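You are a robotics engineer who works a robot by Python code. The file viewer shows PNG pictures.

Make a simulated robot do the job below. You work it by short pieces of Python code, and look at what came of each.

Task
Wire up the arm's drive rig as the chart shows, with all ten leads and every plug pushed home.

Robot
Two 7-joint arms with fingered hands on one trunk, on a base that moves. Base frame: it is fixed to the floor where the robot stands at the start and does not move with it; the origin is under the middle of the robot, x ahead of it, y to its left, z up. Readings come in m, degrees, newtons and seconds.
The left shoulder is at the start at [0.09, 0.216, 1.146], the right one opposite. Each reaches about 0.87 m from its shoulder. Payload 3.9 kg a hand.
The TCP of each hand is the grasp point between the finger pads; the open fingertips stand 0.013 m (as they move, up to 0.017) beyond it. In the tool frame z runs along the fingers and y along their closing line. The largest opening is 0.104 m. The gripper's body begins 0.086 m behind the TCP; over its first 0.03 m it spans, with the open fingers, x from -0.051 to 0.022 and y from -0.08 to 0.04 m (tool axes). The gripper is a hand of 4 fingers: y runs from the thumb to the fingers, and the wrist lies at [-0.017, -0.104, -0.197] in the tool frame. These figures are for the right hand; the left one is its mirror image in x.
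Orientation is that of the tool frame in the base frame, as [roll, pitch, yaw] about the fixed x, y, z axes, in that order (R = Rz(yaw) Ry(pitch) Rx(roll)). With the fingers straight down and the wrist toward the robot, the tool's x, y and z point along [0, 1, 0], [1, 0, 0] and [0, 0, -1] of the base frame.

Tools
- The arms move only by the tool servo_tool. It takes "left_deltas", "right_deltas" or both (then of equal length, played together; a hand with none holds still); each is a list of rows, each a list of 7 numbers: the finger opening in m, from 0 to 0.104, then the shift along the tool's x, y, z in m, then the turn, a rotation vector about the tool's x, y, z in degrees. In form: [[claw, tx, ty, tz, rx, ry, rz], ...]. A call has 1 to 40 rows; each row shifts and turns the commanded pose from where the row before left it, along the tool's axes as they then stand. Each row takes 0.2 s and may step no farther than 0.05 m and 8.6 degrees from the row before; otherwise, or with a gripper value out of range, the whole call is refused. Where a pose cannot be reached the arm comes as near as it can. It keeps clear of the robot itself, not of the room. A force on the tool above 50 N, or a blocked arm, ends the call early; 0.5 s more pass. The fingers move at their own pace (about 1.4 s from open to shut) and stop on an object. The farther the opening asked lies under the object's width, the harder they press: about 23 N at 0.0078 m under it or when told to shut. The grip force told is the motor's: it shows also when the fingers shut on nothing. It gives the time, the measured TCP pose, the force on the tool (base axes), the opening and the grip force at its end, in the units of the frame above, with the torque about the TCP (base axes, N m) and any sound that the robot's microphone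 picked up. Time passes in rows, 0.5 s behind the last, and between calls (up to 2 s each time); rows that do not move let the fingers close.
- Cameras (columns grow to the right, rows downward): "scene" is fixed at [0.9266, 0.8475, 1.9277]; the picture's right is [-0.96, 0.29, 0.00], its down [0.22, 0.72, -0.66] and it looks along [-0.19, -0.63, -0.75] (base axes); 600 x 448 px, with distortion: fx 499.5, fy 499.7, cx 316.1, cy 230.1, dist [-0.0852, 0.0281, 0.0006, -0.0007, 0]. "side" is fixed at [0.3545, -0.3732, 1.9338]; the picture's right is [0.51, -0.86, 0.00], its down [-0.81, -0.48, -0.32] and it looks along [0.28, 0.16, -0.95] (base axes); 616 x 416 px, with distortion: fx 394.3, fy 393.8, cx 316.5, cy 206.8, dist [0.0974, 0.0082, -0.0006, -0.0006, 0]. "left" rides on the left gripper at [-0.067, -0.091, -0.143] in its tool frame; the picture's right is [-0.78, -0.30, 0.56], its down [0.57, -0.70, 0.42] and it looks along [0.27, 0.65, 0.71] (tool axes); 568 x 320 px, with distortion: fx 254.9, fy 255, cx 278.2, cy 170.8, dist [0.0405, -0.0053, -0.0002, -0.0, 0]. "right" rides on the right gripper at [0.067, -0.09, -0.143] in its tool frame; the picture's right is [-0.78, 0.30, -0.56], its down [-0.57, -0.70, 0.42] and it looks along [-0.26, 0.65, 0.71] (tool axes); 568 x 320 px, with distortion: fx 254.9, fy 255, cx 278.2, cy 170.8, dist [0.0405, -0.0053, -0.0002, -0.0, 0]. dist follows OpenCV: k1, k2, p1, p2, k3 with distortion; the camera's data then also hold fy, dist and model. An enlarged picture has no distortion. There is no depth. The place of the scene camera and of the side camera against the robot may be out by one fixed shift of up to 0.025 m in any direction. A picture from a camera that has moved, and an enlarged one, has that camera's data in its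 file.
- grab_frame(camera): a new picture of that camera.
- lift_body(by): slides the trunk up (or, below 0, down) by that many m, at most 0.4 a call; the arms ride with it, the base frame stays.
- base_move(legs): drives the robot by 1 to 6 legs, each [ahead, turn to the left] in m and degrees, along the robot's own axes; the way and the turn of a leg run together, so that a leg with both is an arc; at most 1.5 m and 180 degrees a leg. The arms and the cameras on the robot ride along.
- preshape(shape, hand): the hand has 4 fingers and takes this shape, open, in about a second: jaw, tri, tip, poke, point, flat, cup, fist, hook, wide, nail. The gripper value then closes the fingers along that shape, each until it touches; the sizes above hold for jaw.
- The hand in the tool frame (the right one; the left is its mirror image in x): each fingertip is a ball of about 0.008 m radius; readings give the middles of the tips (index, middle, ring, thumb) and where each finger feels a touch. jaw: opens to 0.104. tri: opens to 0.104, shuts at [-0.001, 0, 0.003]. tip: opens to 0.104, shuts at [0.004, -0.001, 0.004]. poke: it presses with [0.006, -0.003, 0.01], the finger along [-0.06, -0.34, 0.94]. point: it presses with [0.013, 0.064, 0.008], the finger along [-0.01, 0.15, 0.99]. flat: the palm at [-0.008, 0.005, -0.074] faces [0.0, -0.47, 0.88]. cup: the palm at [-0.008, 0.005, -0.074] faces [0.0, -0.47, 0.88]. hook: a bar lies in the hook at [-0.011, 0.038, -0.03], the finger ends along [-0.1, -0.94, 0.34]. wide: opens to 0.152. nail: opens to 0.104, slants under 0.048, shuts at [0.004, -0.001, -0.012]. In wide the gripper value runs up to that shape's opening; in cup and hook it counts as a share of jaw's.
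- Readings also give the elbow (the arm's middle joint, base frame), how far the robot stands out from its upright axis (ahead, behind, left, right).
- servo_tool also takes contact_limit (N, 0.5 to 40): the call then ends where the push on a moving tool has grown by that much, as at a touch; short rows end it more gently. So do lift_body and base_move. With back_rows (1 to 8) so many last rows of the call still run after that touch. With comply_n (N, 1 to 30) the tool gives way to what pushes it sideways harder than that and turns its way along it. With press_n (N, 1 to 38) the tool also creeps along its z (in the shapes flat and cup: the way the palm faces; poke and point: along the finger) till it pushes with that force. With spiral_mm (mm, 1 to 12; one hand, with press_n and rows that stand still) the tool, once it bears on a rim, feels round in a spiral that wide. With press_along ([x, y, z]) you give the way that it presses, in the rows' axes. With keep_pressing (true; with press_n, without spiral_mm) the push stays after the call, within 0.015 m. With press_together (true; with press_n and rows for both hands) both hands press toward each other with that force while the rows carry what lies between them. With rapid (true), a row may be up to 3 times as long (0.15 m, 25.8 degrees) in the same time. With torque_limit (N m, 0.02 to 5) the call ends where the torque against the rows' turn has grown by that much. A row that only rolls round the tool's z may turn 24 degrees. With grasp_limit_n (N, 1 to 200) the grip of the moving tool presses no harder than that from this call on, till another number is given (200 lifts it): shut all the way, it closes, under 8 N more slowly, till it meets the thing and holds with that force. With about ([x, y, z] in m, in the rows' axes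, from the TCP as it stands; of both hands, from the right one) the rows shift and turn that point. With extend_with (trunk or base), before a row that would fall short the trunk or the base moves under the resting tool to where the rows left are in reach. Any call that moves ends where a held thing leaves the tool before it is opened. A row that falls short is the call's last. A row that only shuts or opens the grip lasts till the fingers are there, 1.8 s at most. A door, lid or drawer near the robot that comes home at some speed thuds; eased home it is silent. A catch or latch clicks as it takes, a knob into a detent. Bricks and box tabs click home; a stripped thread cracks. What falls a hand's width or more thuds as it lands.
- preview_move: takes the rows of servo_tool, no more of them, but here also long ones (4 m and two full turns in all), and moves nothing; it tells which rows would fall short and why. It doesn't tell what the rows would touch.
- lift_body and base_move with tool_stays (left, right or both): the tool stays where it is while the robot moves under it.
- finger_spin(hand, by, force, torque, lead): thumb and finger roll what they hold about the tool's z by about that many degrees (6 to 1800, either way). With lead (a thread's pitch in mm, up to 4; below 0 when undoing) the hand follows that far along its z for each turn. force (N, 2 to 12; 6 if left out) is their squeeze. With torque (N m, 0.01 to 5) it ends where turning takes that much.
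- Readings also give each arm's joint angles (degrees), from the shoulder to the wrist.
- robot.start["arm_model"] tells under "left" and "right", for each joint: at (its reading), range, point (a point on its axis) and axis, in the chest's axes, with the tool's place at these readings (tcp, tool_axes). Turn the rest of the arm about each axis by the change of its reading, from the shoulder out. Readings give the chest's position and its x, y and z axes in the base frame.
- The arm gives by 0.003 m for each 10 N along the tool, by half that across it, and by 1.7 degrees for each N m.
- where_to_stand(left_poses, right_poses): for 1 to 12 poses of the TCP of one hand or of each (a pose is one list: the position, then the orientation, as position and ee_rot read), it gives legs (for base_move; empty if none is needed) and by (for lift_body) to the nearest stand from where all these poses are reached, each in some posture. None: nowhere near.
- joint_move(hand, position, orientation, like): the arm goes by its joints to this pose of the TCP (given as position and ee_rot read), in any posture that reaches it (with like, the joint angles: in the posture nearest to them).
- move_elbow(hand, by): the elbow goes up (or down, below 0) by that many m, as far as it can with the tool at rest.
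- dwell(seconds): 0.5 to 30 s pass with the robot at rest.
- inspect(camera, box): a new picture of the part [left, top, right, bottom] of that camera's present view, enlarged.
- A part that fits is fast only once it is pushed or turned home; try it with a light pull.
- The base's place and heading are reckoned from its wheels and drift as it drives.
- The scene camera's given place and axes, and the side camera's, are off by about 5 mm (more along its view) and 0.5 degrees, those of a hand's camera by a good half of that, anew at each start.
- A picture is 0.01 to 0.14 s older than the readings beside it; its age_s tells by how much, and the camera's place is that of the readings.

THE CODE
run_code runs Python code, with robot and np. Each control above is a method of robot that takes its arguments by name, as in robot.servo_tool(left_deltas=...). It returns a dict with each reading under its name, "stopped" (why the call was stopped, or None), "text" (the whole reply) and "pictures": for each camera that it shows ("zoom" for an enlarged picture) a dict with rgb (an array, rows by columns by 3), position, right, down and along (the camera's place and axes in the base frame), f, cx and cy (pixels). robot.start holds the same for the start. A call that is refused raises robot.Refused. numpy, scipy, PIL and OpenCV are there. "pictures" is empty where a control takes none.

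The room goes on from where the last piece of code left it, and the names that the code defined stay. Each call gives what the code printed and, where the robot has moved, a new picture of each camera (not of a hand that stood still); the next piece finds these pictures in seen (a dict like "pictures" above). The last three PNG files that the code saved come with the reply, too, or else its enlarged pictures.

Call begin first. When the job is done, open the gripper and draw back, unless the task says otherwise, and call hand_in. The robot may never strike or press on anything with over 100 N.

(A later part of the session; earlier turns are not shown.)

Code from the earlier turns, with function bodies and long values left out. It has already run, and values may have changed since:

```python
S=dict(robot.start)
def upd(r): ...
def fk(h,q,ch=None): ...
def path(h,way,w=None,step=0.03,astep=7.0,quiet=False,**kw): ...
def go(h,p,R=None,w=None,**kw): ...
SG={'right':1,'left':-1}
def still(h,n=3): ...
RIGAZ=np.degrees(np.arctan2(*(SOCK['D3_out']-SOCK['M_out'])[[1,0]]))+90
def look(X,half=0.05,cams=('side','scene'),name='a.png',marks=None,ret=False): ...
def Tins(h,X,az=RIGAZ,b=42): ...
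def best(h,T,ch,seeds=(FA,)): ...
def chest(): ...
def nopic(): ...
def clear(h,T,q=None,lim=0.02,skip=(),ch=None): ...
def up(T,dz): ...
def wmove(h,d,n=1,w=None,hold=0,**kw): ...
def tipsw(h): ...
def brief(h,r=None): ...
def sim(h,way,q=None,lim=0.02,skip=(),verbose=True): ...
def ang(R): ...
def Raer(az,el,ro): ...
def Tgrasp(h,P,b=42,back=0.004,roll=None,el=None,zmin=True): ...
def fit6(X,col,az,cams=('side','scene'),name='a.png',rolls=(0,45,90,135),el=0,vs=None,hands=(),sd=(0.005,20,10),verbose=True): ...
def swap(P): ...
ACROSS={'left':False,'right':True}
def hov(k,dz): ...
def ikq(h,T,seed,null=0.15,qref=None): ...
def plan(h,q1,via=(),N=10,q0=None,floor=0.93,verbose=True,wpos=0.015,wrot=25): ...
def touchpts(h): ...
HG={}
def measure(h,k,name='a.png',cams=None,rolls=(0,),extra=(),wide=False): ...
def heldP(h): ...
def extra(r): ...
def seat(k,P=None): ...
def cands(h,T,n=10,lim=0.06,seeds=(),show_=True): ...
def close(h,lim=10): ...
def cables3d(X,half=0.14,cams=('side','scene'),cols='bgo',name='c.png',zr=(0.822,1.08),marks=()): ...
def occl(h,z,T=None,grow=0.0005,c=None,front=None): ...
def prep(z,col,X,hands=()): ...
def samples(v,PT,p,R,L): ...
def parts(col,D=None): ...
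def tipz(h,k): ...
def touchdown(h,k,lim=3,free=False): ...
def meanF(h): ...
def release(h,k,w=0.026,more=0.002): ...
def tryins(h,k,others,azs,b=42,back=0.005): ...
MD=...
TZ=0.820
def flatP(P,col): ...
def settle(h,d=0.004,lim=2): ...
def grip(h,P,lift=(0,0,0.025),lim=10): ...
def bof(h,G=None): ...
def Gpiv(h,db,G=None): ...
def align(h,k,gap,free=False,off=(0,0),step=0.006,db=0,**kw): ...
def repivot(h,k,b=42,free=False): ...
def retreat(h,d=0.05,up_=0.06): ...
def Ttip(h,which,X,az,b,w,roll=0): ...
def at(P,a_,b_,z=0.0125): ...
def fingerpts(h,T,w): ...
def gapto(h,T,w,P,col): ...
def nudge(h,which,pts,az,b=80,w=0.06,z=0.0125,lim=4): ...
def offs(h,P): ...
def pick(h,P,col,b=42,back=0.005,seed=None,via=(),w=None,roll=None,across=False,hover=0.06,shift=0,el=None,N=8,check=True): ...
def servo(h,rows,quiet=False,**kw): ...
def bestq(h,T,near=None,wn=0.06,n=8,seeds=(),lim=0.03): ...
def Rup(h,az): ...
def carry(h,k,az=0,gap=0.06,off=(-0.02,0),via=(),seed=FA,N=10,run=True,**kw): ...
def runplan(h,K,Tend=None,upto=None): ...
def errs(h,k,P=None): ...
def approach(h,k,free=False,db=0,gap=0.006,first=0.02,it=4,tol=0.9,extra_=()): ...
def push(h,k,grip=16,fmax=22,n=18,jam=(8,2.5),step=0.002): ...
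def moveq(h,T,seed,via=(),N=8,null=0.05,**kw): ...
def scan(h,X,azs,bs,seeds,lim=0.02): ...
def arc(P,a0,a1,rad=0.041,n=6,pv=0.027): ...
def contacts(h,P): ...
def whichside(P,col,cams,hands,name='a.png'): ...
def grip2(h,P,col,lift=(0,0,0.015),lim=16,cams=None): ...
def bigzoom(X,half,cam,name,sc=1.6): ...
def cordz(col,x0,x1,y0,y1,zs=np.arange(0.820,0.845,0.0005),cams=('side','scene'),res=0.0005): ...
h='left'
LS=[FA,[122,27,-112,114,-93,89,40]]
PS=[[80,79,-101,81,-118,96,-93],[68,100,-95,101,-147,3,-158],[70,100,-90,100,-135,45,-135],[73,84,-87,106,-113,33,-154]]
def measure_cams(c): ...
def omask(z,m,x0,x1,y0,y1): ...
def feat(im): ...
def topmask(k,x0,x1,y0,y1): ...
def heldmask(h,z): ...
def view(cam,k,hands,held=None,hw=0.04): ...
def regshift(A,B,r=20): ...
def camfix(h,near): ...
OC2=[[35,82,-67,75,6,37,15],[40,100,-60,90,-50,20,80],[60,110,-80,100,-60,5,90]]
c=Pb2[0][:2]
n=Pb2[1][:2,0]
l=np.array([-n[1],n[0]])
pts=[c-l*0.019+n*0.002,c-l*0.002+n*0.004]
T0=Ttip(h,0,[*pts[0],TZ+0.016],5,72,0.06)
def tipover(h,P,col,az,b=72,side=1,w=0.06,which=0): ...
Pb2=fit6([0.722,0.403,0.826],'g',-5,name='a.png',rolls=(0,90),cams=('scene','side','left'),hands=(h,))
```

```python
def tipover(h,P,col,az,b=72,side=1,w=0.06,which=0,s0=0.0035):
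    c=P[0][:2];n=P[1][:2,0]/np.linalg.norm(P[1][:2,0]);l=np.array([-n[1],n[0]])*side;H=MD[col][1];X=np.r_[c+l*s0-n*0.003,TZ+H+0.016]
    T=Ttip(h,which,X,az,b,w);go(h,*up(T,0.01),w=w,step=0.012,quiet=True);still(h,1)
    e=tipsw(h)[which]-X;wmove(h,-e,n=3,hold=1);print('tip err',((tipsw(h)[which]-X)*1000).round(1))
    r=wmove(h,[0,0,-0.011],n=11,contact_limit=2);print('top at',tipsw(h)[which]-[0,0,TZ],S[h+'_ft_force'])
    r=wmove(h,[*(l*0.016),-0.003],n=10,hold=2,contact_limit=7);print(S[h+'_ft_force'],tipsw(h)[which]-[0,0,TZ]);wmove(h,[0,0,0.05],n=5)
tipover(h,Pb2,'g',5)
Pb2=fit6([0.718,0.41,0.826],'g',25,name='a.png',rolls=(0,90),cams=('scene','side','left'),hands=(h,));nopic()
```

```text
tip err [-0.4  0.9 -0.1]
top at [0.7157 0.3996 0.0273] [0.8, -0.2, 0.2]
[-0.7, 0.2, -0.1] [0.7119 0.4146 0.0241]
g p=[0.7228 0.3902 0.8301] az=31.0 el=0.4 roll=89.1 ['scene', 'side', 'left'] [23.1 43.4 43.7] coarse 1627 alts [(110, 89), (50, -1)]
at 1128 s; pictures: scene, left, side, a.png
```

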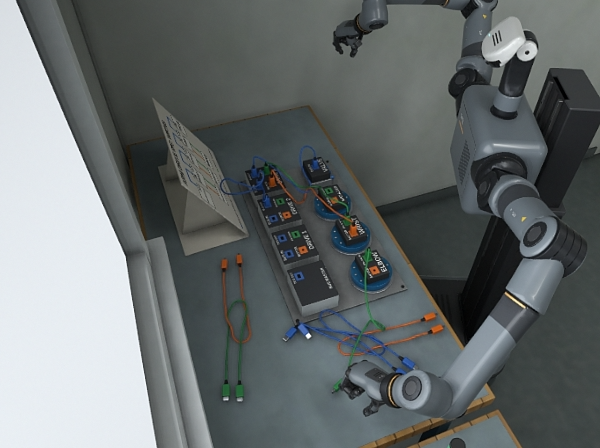

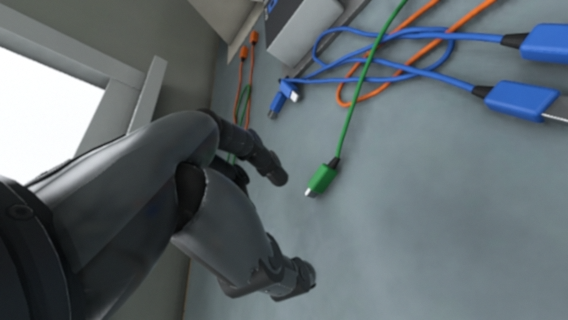

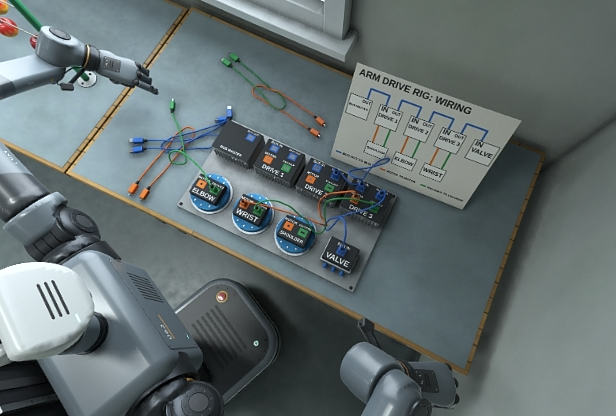

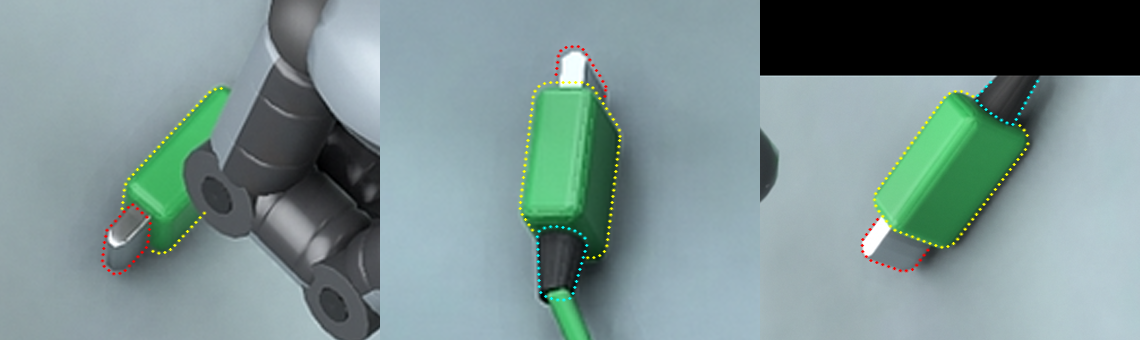

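```python
Pe=(np.r_[Pb2[0][:2],TZ+0.009],Raer(ang(Pb2[1])[0],0,90))
for b in(38,44,50):
    for back in(0.006,0.009):
        T=Tins(h,hov('D2_enc',0.0153+back),RIGAZ-90,b);print(b,back,clear(h,T,None,0.015))
T=Tins(h,hov('D2_enc',0.024),RIGAZ-90,44);cands(h,T,n=6,lim=0.02,seeds=[[91,29,-88,80,-123,41,-56]])
T=Tgrasp(h,swap(Pe),b=44,back=0.008,roll=2);print('pick');cands(h,T,n=10,lim=0.025,seeds=OC2+PS)
```

```text
38 0.006 [('drives', 'itip', 13), ('p:D2_out', 'iDIP', -2), ('r:D2_out', 'iDIP', 3)]
38 0.009 [('p:D2_out', 'iDIP', -1), ('r:D2_out', 'iDIP', 3)]
44 0.006 [('drives', 'rPIP', 11), ('p:D2_out', 'iDIP', -2), ('r:D2_out', 'iDIP', 4)]
44 0.009 [('drives', 'rPIP', 14), ('p:D2_out', 'iDIP', -1), ('r:D2_out', 'iDIP', 4)]
50 0.006 [('drives', 'rPIP', 5), ('p:D2_out', 'iDIP', -2), ('r:D2_out', 'iDIP', 5)]
50 0.009 [('drives', 'rPIP', 8), ('p:D2_out', 'iDIP', -1), ('r:D2_out', 'iDIP', 5)]
[  79   59  -80  103 -131   52  -48] 33 elbow [0.55 0.26 1.15] [('drives', 'rPIP', 14), ('p:D2_out', 'iDIP', -1), ('r:D2_out', 'iDIP', 4)]
[ 26  19 -32 111   7 -79 100] 33 elbow [0.43 0.19 0.89] [('table', 'upper', 2), ('plate', 'upper', -1), ('drives', 'rPIP', 14), ('EL', 'fore', -19), ('p:D2_out', 'iDIP', -1), ('r:D2_out', 'iDIP', 4), ('r:WR_mot', 'fore2', 13), ('p:EL_enc', 'fore', -5), ('r:EL_enc', 'fore', -1)]
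[  68   58  -67  103 -134   57  -55] 30 elbow [0.55 0.27 1.11] [('drives', 'rPIP', 14), ('p:D2_out', 'iDIP', -1), ('r:D2_out', 'iDIP', 4)]
pick
[-37  42  23 122  38 -31 -38] 22 elbow [0.19 0.42 0.96] [('table', 'iPIP', 24)]
[ 19 121 -76 107 -78 -29 138] 26 elbow [0.35 0.43 1.25] [('table', 'iPIP', 24)]
[ 19 121 -76 107 -78 -29 138] 26 elbow [0.35 0.43 1.25] [('table', 'iPIP', 24)]
[ 110  136 -141  112 -164    5 -160] 0 elbow [0.26 0.46 1.17] [('table', 'iPIP', 24)]
[ 110  136 -141  112 -164    5 -160] 0 elbow [0.26 0.46 1.17] [('table', 'iPIP', 24)]
[ 110  136 -141  112 -164    5 -160] 0 elbow [0.26 0.46 1.17] [('table', 'iPIP', 24)]
at 1128 s; pictures: none, as the robot has not moved
```

```python
pts=arc(Pe,-2,82,n=8)
nudge(h,0,pts,5,b=72,w=0.06,z=0.0115)
wmove(h,[0,0,0.05],n=3)
Pb2=fit6([0.692,0.403,0.829],'g',103,name='a.png',rolls=(0,90),cams=('scene','side','left'),hands=(h,));nopic()
```

```text
sim margin 30 err 0.0 q [  8 115 -70  84  22  51  32] {}
g p=[0.7215 0.3908 0.8297] az=-149.6 el=2.7 roll=-75.3 ['scene', 'side', 'left'] [14.9 17.6 15.7] coarse 1192 alts [(48, -75), (34, 46)]
at 1136 s; pictures: scene, left, side, a.png
```

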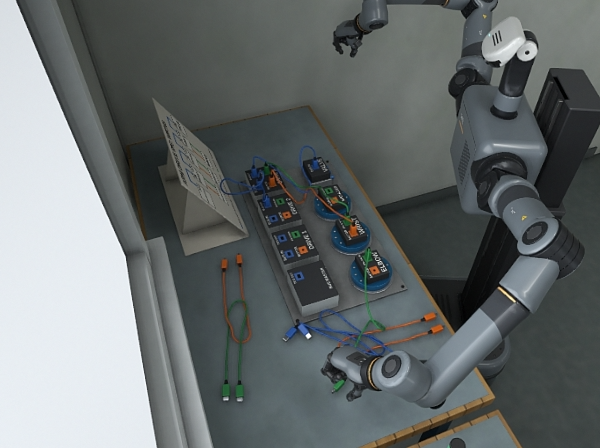

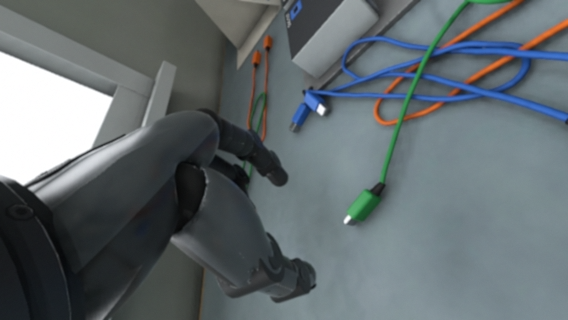

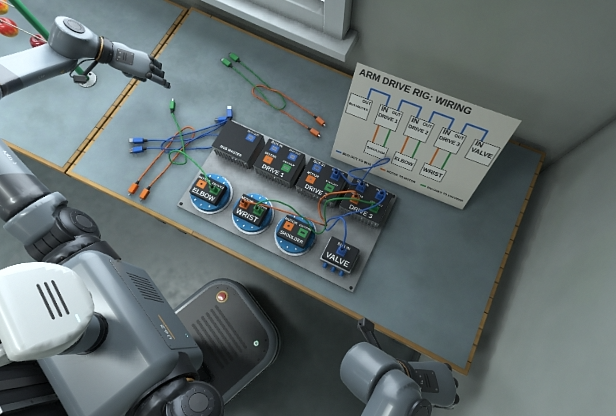

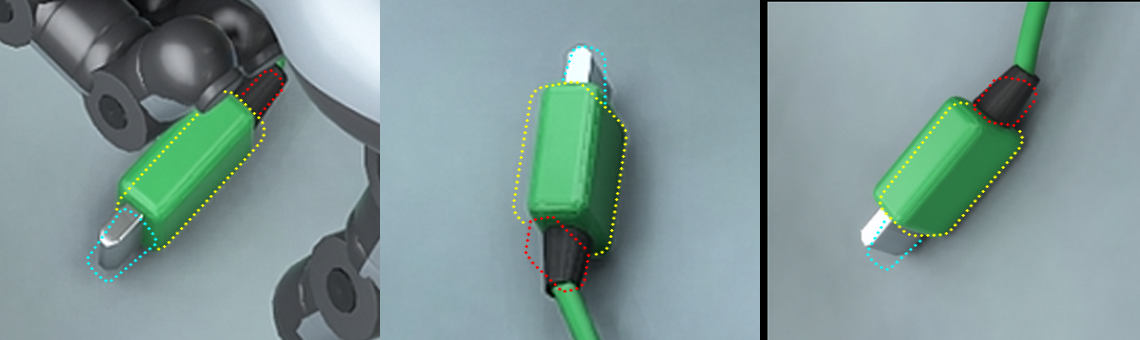

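```python
print(tipsw(h));brief(h)
def nudge(h,which,pts,az,b=80,w=0.06,z=0.0125,lim=4):
    Ts=[Ttip(h,which,[p[0],p[1],TZ+z],az,b,w) for p in pts]
    q,m,e,wr=sim(h,[up(Ts[0],0.05)]+Ts,lim=0.015)
    if e>0.003:return
    go(h,*up(Ts[0],0.04),w=w,step=0.02,quiet=True);still(h,1)
    off=np.r_[pts[0],TZ+z+0.04]-tipsw(h)[which];print('tip off',(off*1000).round(1));off=np.clip(off,-0.006,0.006);Ts=[(T[0]+off,T[1]) for T in Ts]
    go(h,*up(Ts[0],0.014),step=0.008,quiet=True);r=go(h,*Ts[0],step=0.003,contact_limit=3,quiet=True);print('down',tipsw(h)[which],r.get('stopped'))
    r=path(h,Ts[1:],step=0.003,contact_limit=lim,quiet=True);print('end',tipsw(h)[which],r.get('stopped'),S.get(h+'_touch'));wmove(h,[0,0,0.035],n=4)
nudge(h,0,pts,5,b=72,w=0.06,z=0.013)
wmove(h,[0,0,0.05],n=3)
look([0.70,0.39,0.83],0.05,cams=('side','left'));nopic()
```

```text
[[0.7412 0.3823 0.9154]
 [0.7242 0.4567 0.9124]]
left p=[0.7348, 0.4222, 0.9189] F=[-0.8, 0.4, 0.3] w=0.0617 g=0.1 q=[18, 120, -67, 84, 10, 52, 50]
sim margin 30 err 0.0 q [  8 114 -70  83  22  51  32] {}
tip off [ 1.7 -1.7  1.3]
down [0.7423 0.3747 0.8344] None
end [0.7277 0.4065 0.8381] stopped in row 14 (left hand): the force on the tool changed by as much as was asked; the commanded pose now lies on the row's line, as far along as the tool got [[-0.0128, 0.0351, 0.0106], None, None, None]
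at 1146 s; pictures: scene, left, side, a.png
```

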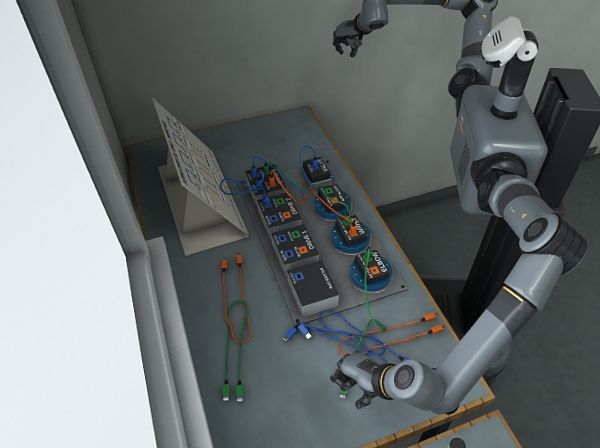

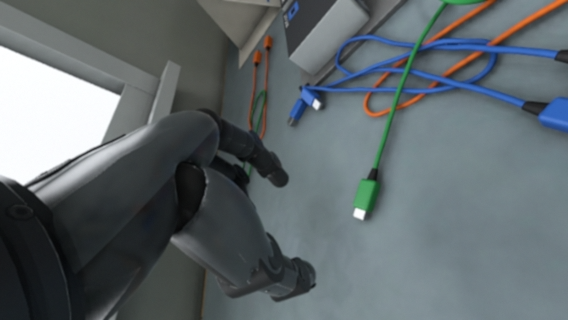

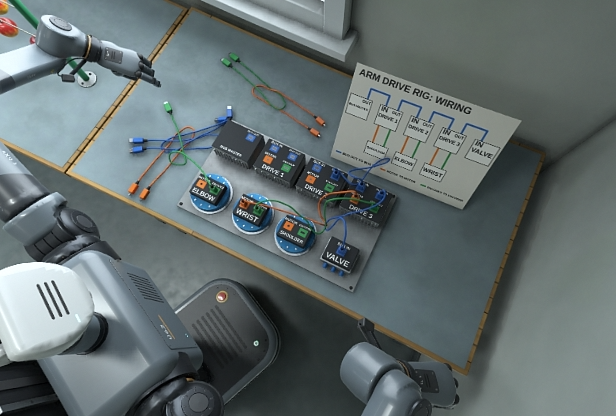

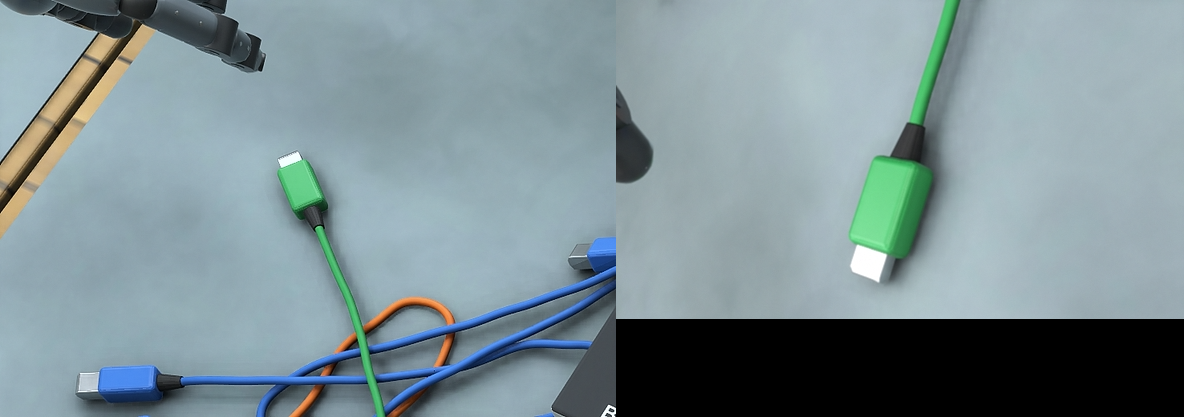

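```python
Pb2=fit6([0.715,0.40,0.826],'g',52,name=None,rolls=(0,),cams=('side','left'),hands=(h,))
pts=arc(Pb2,ang(Pb2[1])[0]-42,84,n=7,rad=0.04)
nudge(h,0,pts,5,b=72,w=0.06,z=0.0105)
wmove(h,[0,0,0.08],n=4)
Pb2=fit6([0.692,0.403,0.826],'g',108,name='a.png',rolls=(0,),cams=('side','left'),hands=(h,))
for b in(45,50):
    T=Tgrasp(h,flatP(Pb2,'g'),b=b,back=0.005,roll=2);m,q=best(h,T,chest(),PS);print(b,m,q.round(),clear(h,T,q,0.03))
nopic()
```

```text
g p=[0.7103 0.4002 0.8257] az=55.9 el=-1.3 roll=2.7 ['side', 'left'] [44.2 56. ] coarse 1887 alts [(100, 3)]
sim margin 30 err 0.0 q [  7 115 -70  84  23  51  31] {}
tip off [-1.1  0.1  1.5]
down [0.7312 0.3897 0.833 ] stopped in row 5 (left hand): the force on the tool changed by as much as was asked; the commanded pose now lies on the row's line, as far along as the tool got
end [0.7166 0.4094 0.8329] stopped in row 12 (left hand): the force on the tool changed by as much as was asked; the commanded pose now lies on the row's line, as far along as the tool got [None, None, None, [-0.0046, -0.0464, 0.0125]]
g p=[0.6941 0.4077 0.8278] az=66.3 el=-1.6 roll=0.0 ['side', 'left'] [42.9 54.8] coarse 1896 alts [(98, 0)]
Traceback (most recent call last):
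  File "code208", line 7, in <module>
    T=Tgrasp(h,flatP(Pb2,'g'),b=b,back=0.005,roll=2);m,q=best(h,T,chest(),PS);print(b,m,q.round(),clear(h,T,q,0.03))
                                                                                        ^^^^^^^
AttributeError: 'NoneType' object has no attribute 'round'
at 1156 s; pictures: scene, left, side, a.png
```

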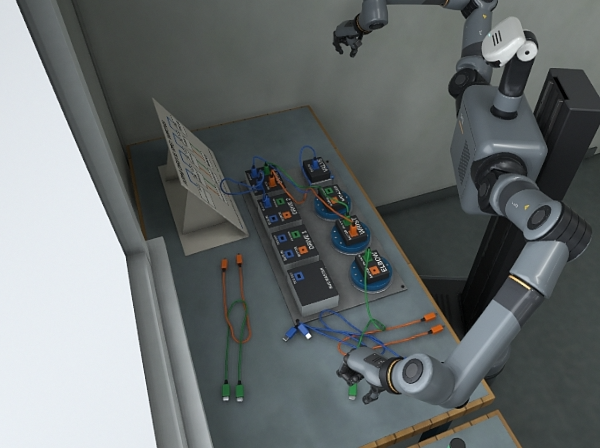

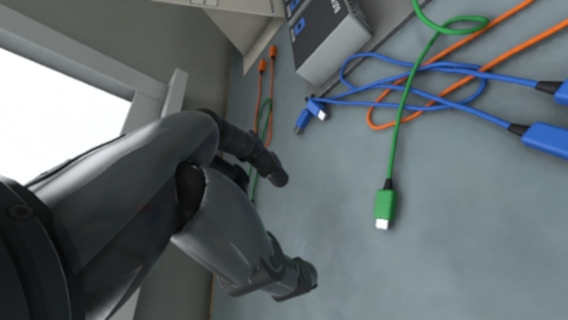

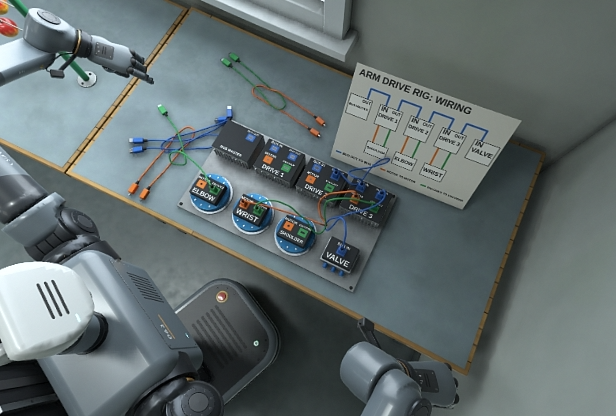

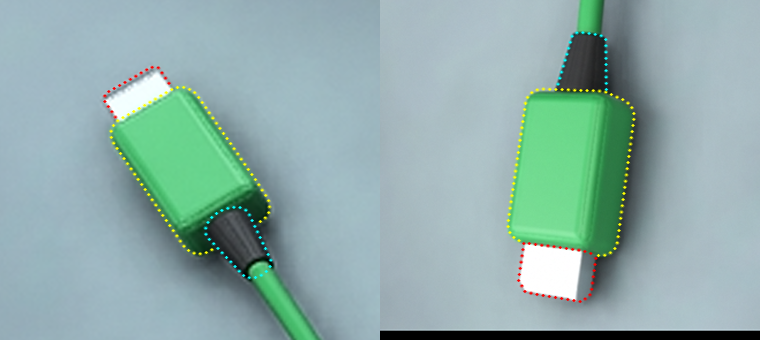

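```python
def nudge(h,which,pts,az,b=80,w=0.06,z=0.0125,lim=4):
    other=lambda T:(T[0]+T[1]@[np.array([SG[h]*0.0086,0.0075+w/2,0.0043]),np.array([0,-0.0093-w/2,0.0024])][1-which])[2]
    ro=max((-9,9),key=lambda r:other(Ttip(h,which,[0,0,0],az,b,w,r)))
    Ts=[Ttip(h,which,[p[0],p[1],TZ+z],az,b,w,ro) for p in pts]
    q,m,e,wr=sim(h,[up(Ts[0],0.05)]+Ts,lim=0.015)
    if e>0.003:return
    go(h,*up(Ts[0],0.04),w=w,step=0.02,quiet=True);still(h,1)
    off=np.clip(np.r_[pts[0],TZ+z+0.04]-tipsw(h)[which],-0.005,0.005);Ts=[(T[0]+off,T[1]) for T in Ts]
    go(h,*up(Ts[0],0.014),step=0.008,quiet=True);r=go(h,*Ts[0],step=0.003,contact_limit=3,quiet=True);s1=bool(r.get('stopped'))
    r=path(h,Ts[1:],step=0.003,contact_limit=lim,quiet=True);print('nudge end',tipsw(h)[which],'stops',s1,bool(r.get('stopped')));wmove(h,[0,0,0.035],n=4)
c0,C0=chest();Pf=flatP(Pb2,'g')
for dz in(0,-0.08,-0.15):
    ch=(c0+[0,0,dz],C0)
    print(dz,[(b,round(m),None if q is None else q.round().astype(int).tolist()) for b in(45,50,56) for m,q in[best(h,Tgrasp(h,Pf,b=b,back=0.005,roll=2),ch,PS+[[39,115,-73,106,-156,27,-119]])]])
    print('   ins',[(k_,round(m),None if q is None else q.round().astype(int).tolist()) for k_ in('D2_enc','D1_in','EL_mot') for m,q in[best(h,Tins(h,hov(k_,0.02),RIGAZ,48),ch,LS)]])
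```

```text
0 [(45, -99, None), (50, 2, [17, 119, -52, 123, -162, 48, -107]), (56, 8, [21, 121, -56, 120, -156, 39, -109])]
   ins [('D2_enc', 14, [104, 7, -111, 48, -93, 101, 20]), ('D1_in', 22, [105, 45, -115, 91, -102, 93, 28]), ('EL_mot', 6, [114, 57, -125, 138, -102, 96, 61])]
-0.08 [(45, 12, [22, 131, -50, 128, -152, 47, -113]), (50, 16, [38, 131, -64, 126, -146, 42, -121]), (56, 14, [36, 133, -63, 122, -136, 34, -126])]
   ins [('D2_enc', 11, [112, 12, -111, 52, -88, 104, 16]), ('D1_in', 17, [113, 51, -113, 94, -99, 98, 22]), ('EL_mot', 1, [117, 74, -112, 143, -96, 108, 49])]
-0.15 [(45, 8, [40, 139, -58, 128, -137, 42, -131]), (50, 6, [39, 141, -58, 125, -128, 36, -136]), (56, 5, [38, 142, -60, 121, -115, 30, -144])]
   ins [('D2_enc', 7, [119, 15, -110, 52, -85, 108, 11]), ('D1_in', 12, [120, 54, -111, 94, -96, 103, 16]), ('EL_mot', -99, None)]
at 1156 s; pictures: none, as the robot has not moved
```

```python
wmove(h,[0,-0.04,0.12],n=5)
r=upd(robot.lift_body(by=-0.06));print(chest()[0],extra(r))
Pb2=fit6(Pb2[0],'g',66,name=None,rolls=(0,),cams=('side','scene'),hands=(h,),sd=(0.002,5,2));Pf=flatP(Pb2,'g')
servo(h,[[0.025,0,0,0,0,0,0]],quiet=True)
T=Tgrasp(h,Pf,b=47,back=0.005,roll=2)
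q1=ikq(h,up(T,0.07),[35,128,-62,126,-148,45,-117],0.03);print(q1.round());K=plan(h,q1,via=[(0.72,0.33,1.03)],N=12);print(K.round());nopic()
```

```text
[0.1151 0.0002 1.0644] 
g p=[0.694  0.4078 0.827 ] az=66.7 el=-2.9 roll=0.0 ['side', 'scene'] [45.7 57.3] coarse 1770 alts [(103, 0)]
[  32.  139.  -54.  127. -138.   40. -125.]
plan cost 9.5 dev mm 6 zdev 16 margin 8 step 18.0 other 0.472 {}
[[  16.  139.  -62.   89.   15.   63.   58.]
 [  11.  137.  -49.   84.   -3.   71.   45.]
 [   7.  137.  -35.   82.  -20.   77.   31.]
 [   4.  137.  -23.   84.  -38.   82.   17.]
 [   2.  137.  -13.   89.  -56.   85.    2.]
 [   0.  137.   -8.   96.  -73.   87.  -14.]
 [   1.  137.   -7.  104.  -89.   87.  -30.]
 [   3.  137.  -10.  112. -103.   84.  -45.]
 [   7.  137.  -16.  119. -115.   79.  -61.]
 [  12.  137.  -24.  123. -124.   72.  -77.]
 [  19.  137.  -34.  126. -130.   63.  -93.]
 [  25.  137.  -44.  127. -135.   53. -109.]
 [  32.  139.  -54.  127. -138.   40. -125.]]
at 1160 s; pictures: scene, right, left, side
```

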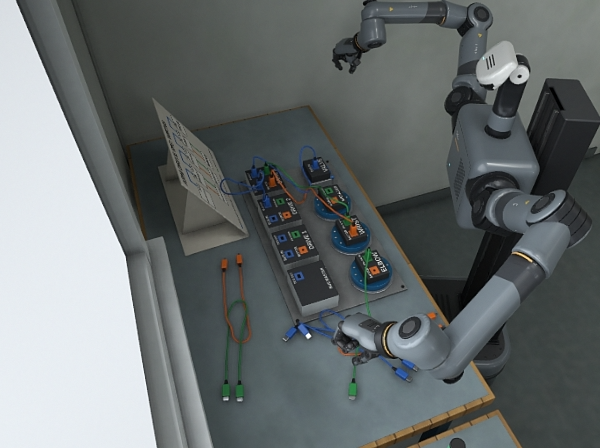

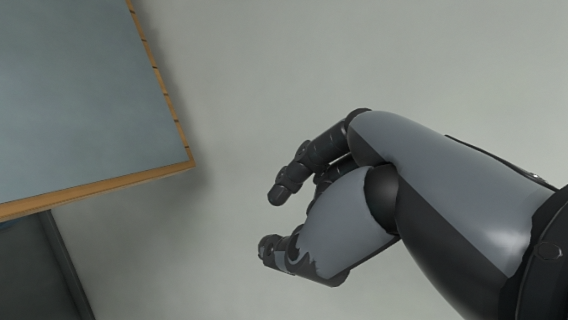

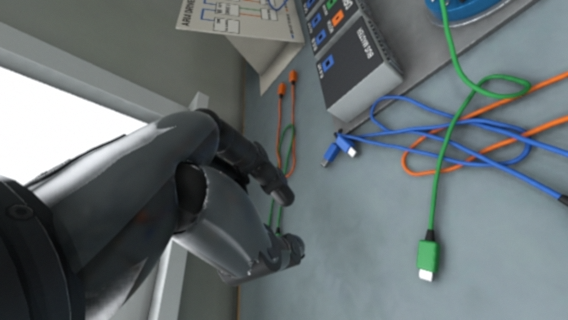

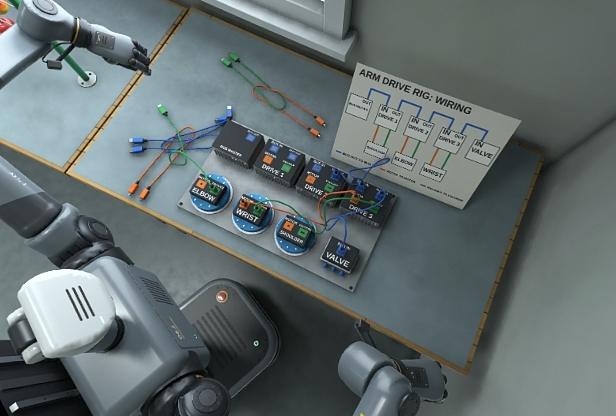

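```python
runplan(h,K,up(T,0.07));ACROSS[h]=False
T=pick(h,Pf,'g',b=47,back=0.005,w=0.025,hover=0.05)
if T is not None:
    o=offs(h,Pf);look(Pf[0],0.04,cams=('scene','left'),name='b.png')
nopic()
```

```text
left q [  29.  140.  -52.  127. -138.   39. -123.] wanted [  32.  139.  -54.  127. -138.   40. -125.] 
sim margin 10 err 0.0 q [  26  128  -55  127 -154   47 -113] {}
at [-1.5  1.3  0.2] tips z [0.83   0.8302]
tips z [0.8306 0.8308]
plug centre from pinch: ahead 5.1 left 0.2 up -5.3
at 1181 s; pictures: scene, left, side, b.png
```

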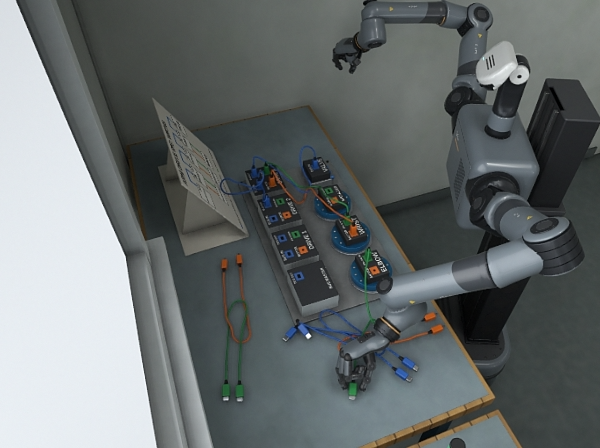

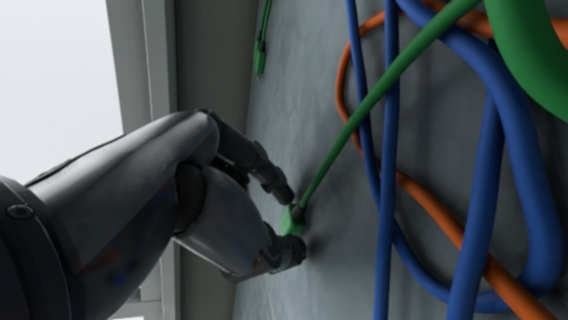

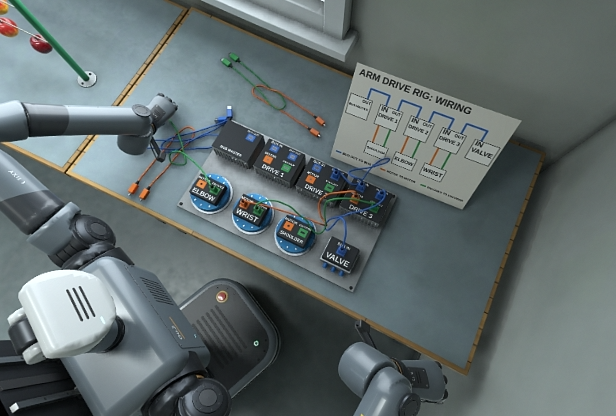

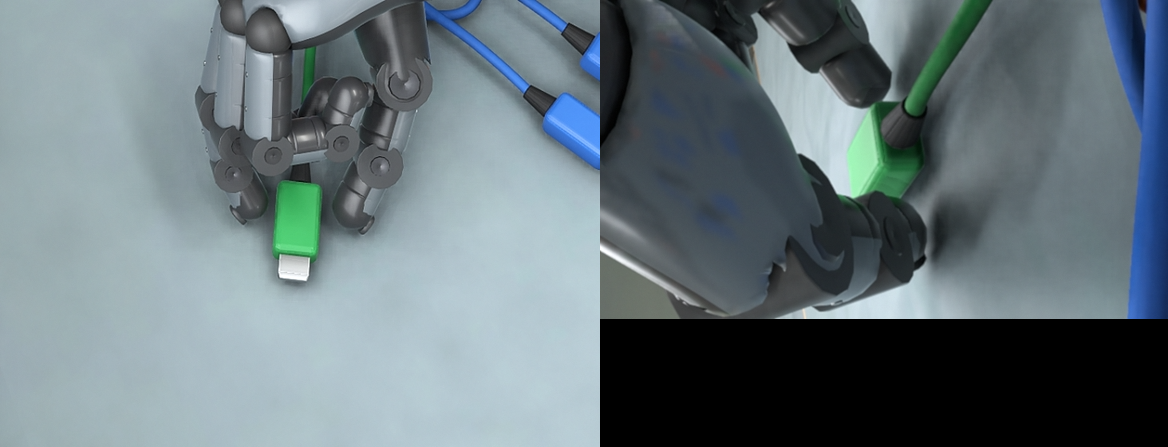

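```python
ok=grip2(h,Pf,'g',cams=('left','scene'),lift=(0,0.004,0.015))
if ok:
    r=wmove(h,[0.02,0.0,0.07],n=9,contact_limit=3);brief(h,r)
look([0.62,0.27,0.88],0.14,cams=('scene','side'),name='b.png');nopic()
```

```text
left p=[0.6898, 0.4062, 0.8362] F=[0.7, -1.1, 0.6] w=0.0197 g=0.1 q=[26, 128, -55, 127, -154, 46, -113] | left_touch: [-, -, -, [-0.0045, -0.0225, 0.0125]] | stopped in row 4 (left hand): the held thing left the tool; the commanded pose is now the measured one
tips z [0.8308 0.8316] [ 0.12 -0.11  3.04] plug centre from pinch: ahead 5.5 left -1.2 up -4.9
left p=[0.69, 0.4059, 0.8359] F=[1.0, -0.4, 3.2] w=0.0124 g=12.7 q=[26, 128, -55, 127, -154, 46, -113] | left_touch: [[-0.0071, 0.0096, 0.0061], -, -, [-0.0003, -0.0078, 0.0033]]
contact span 17.6 (array([-0.0074,  0.008 ,  0.0042]), array([-0.0022, -0.0088,  0.0031]))
g p=[0.6921 0.4103 0.8404] az=66.0 el=-1.8 roll=4.5 ['left', 'scene'] [14.1 35. ] alts [(49, 5)]
contacts [array([ -4.4, -10. ,   2.3]), array([-5.6,  8. ,  1.9])] b 45
left p=[0.71, 0.413, 0.9191] F=[-0.8, 0.8, 0.4] w=0.0122 g=6.9 q=[26, 139, -48, 122, -133, 37, -127] | left_touch: [[-0.006, 0.0077, 0.0038], -, -, [-0.0029, -0.0088, 0.003]]
at 1193 s; pictures: scene, left, side, a.png, b.png
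```

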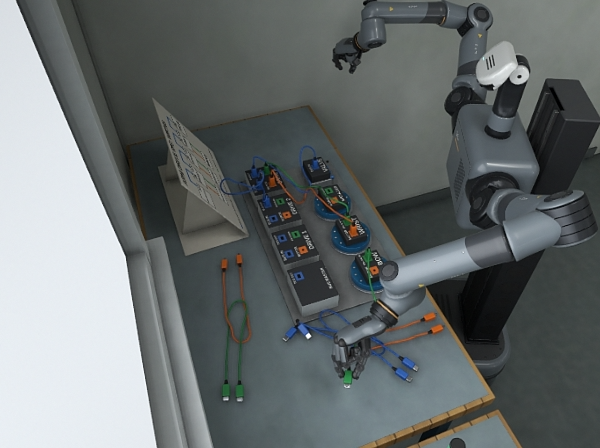

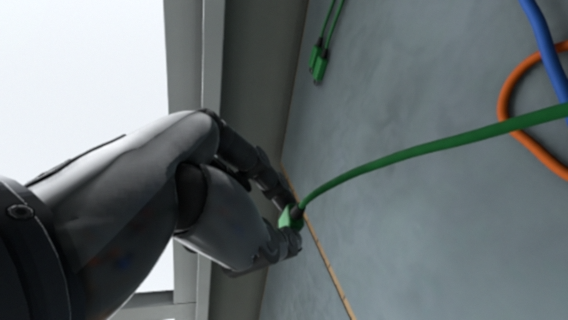

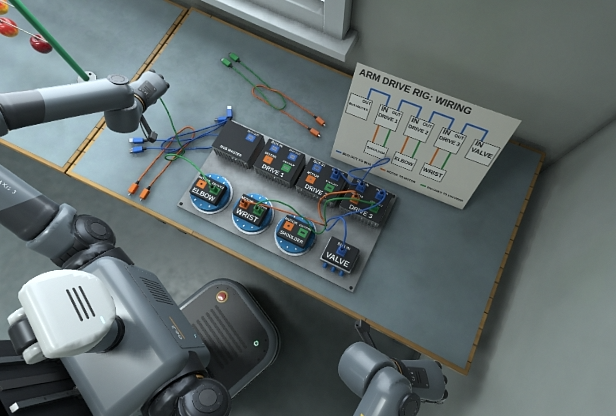

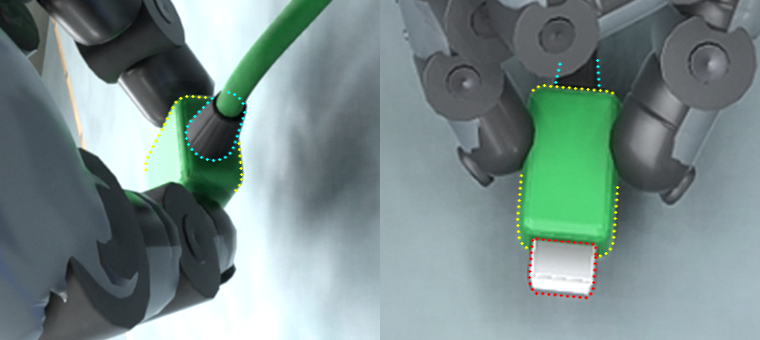

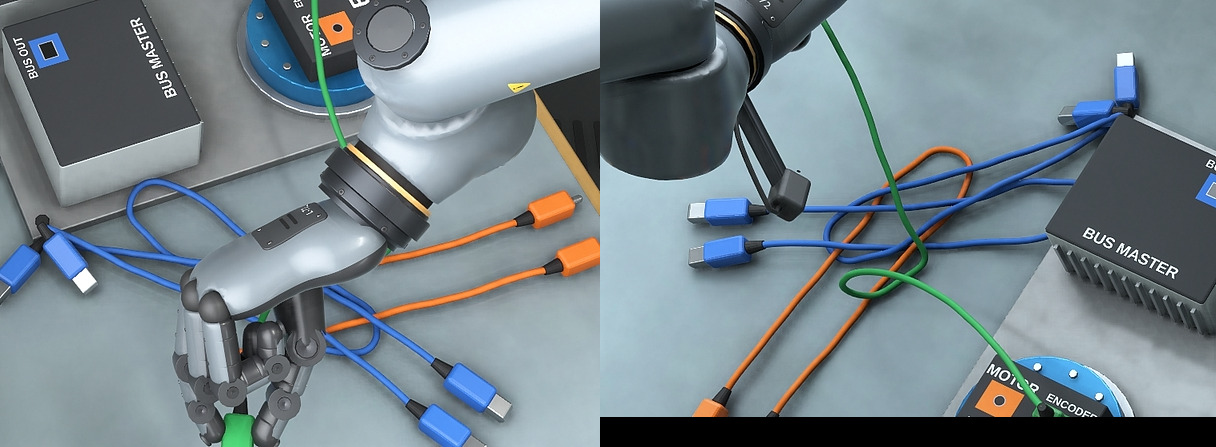

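```python
k='D2_enc'
carry(h,k,az=0,gap=0.07,off=(-0.01,0.02),via=[(0.66,0.30,1.05),(0.62,0.14,1.10),(0.65,-0.04,1.06)],seed=[110,11,-111,51,-89,103,17],N=14,run=False);print(carry.K.round())
for q in carry.K:
    T=fk(h,q);P_=(T[0]+T[1]@HG[h][0],T[1]@HG[h][1]);print(P_[0].round(2),np.round(ang(P_[1])[:2]),end='; ')
runplan(h,carry.K,upto=9);still(h);print(meanF(h),touchpts(h))
look([0.62,0.12,0.96],0.2,cams=('scene','side'),name='b.png');nopic()
```

```text
ins q [ 110.   11. -109.   49.  -87.  105.   16.] margin 10
plan cost 8.9 dev mm 5 zdev 8 margin 6 step 22.0 other 0.155 {}
[[  26.  139.  -48.  122. -133.   37. -127.]
 [  43.  137.  -52.  127. -128.   53. -126.]
 [  59.  136.  -57.  131. -124.   67. -125.]
 [  75.  133.  -60.  133. -120.   79. -123.]
 [  90.  129.  -65.  134. -117.   89. -120.]
 [ 103.  123.  -71.  134. -114.   96. -116.]
 [ 114.  116.  -77.  134. -111.  102. -109.]
 [ 124.  107.  -84.  134. -110.  105. -100.]
 [ 129.   97.  -91.  132. -109.  105.  -88.]
 [ 133.   84.  -98.  127. -108.  105.  -74.]
 [ 135.   70. -103.  120. -105.  105.  -57.]
 [ 134.   56. -106.  110. -100.  105.  -40.]
 [ 131.   44. -109.   97.  -94.  105.  -21.]
 [ 125.   32. -110.   79.  -88.  106.   -3.]
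 [ 118.   19. -108.   58.  -84.  109.   15.]]
[0.71 0.41 0.91] [66. -2.]; [0.7  0.38 0.95] [75. -5.]; [0.68 0.35 0.99] [82. -9.]; [0.67 0.32 1.02] [ 86. -15.]; [0.66 0.29 1.05] [ 87. -22.]; [0.64 0.24 1.07] [ 86. -27.]; [0.63 0.19 1.08] [ 85. -31.]; [0.62 0.15 1.09] [ 82. -34.]; [0.63 0.1  1.09] [ 81. -36.]; [0.64 0.05 1.07] [ 82. -39.]; [0.64 0.   1.06] [ 84. -44.]; [ 0.65 -0.05  1.05] [ 90. -52.]; [ 0.67 -0.09  1.02] [ 99. -63.]; [ 0.69 -0.13  1.  ] [112. -76.]; [ 0.71 -0.17  0.98] [170.  nan]; left q [ 135.   97.  -98.  132. -109.  104.  -88.] wanted [ 129.   97.  -91.  132. -109.  105.  -88.] 
[-0.24 -0.02 -0.29] (array([-0.006 ,  0.0074,  0.0036]), array([-0.002 , -0.009 ,  0.0026]))
at 1203 s; pictures: scene, left, side, b.png
```

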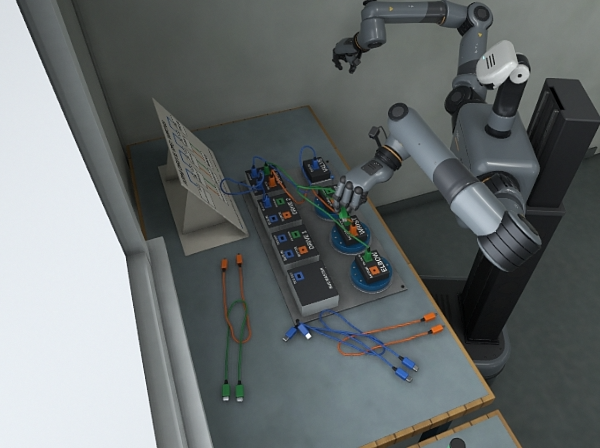

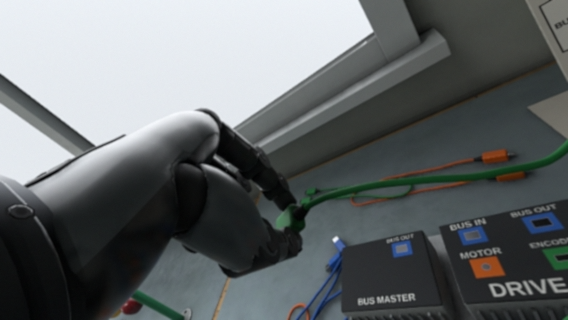

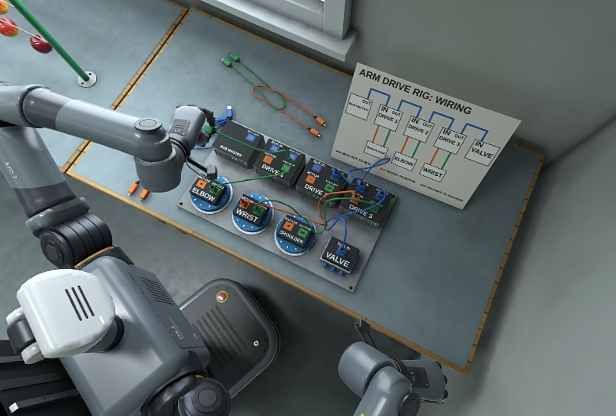

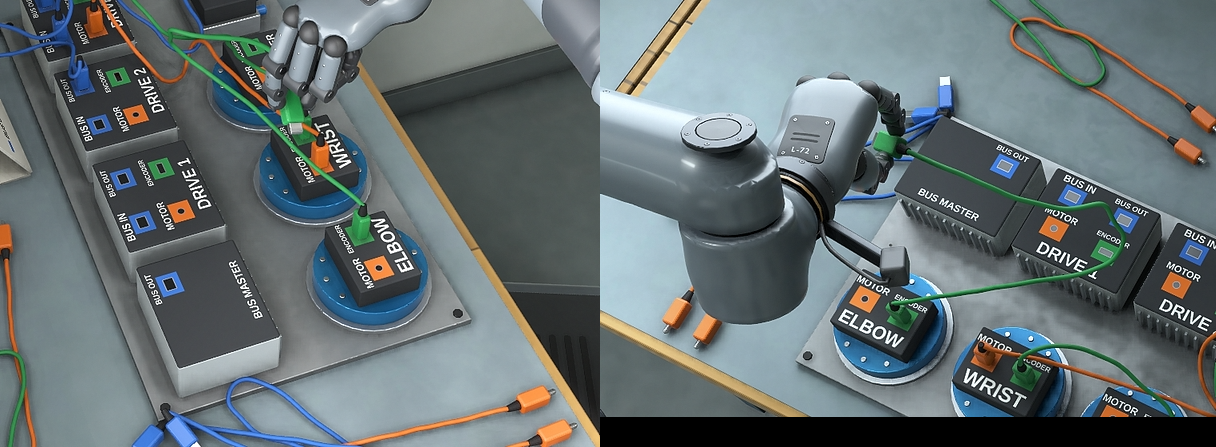

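```python
runplan(h,carry.K[8:],upto=4);still(h);print(meanF(h),touchpts(h))
look([0.66,-0.04,0.98],0.2,cams=('scene','side'),name='b.png');nopic()
```

```text
left q [ 133.   57. -105.  110. -101.  106.  -40.] wanted [ 134.   56. -106.  110. -100.  105.  -40.] 
[-0.06  0.02  0.08] (array([-0.0074,  0.0079,  0.0042]), array([-0.0026, -0.0098,  0.004 ]))
at 1209 s; pictures: scene, left, side, b.png
```

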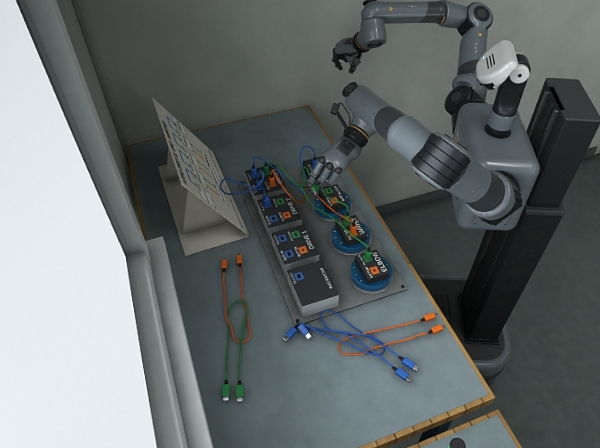

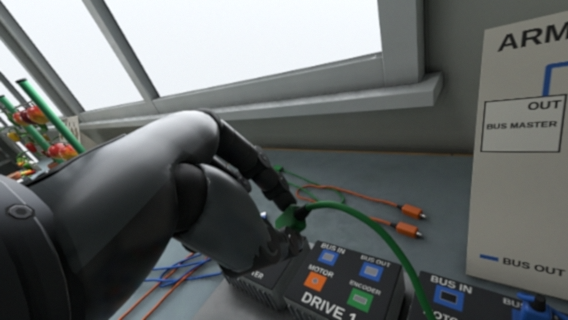

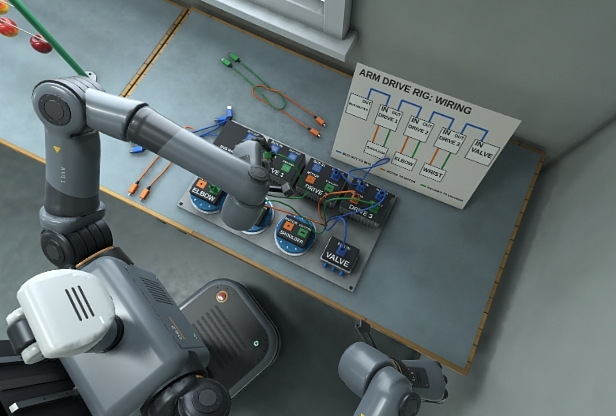

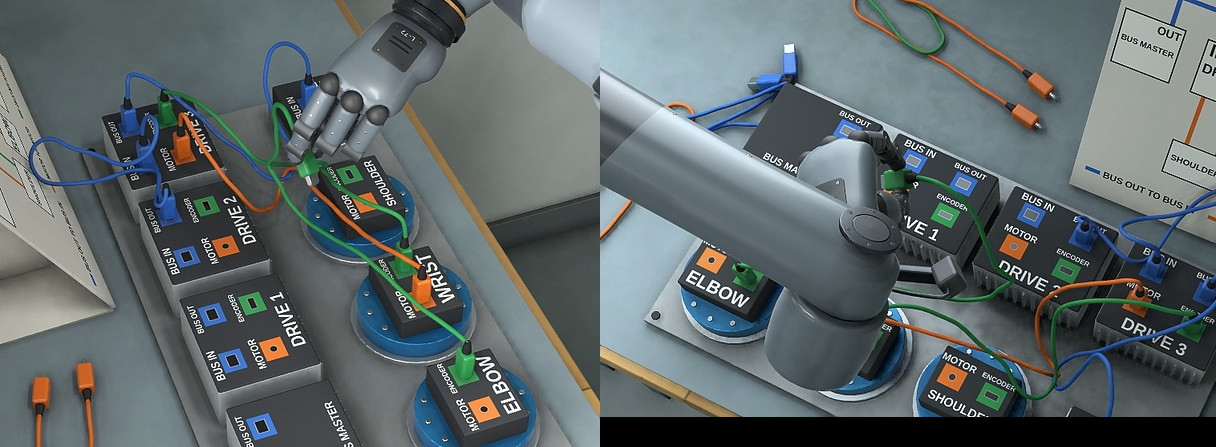

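```python
runplan(h,carry.K[11:],carry.T);still(h);print(meanF(h),touchpts(h))
look([0.68,-0.12,0.94],0.16,cams=('scene','side'),name='b.png');P=measure(h,k,wide=True,extra=('side',));print(contacts(h,P));nopic()
```

```text
left q [ 117.   19. -107.   58.  -85.  110.   15.] wanted [ 118.   19. -108.   58.  -84.  109.   15.] 
[ 0.11  0.01 -0.34] (array([-0.0061,  0.008 ,  0.0039]), array([-0.0023, -0.0089,  0.0039]))
D2_enc: tip dx -15.0 dy 22.7 dz 72.0 | lean x -13.9 y 0.7 twist -1.0 | b 59 ['left', 'scene'] [25.1 29.5] g 7.5
[array([-3.5, -8.9,  1.6]), array([-4.8,  8.3,  0.1])]
at 1214 s; pictures: scene, left, side, b.png, a.png
```

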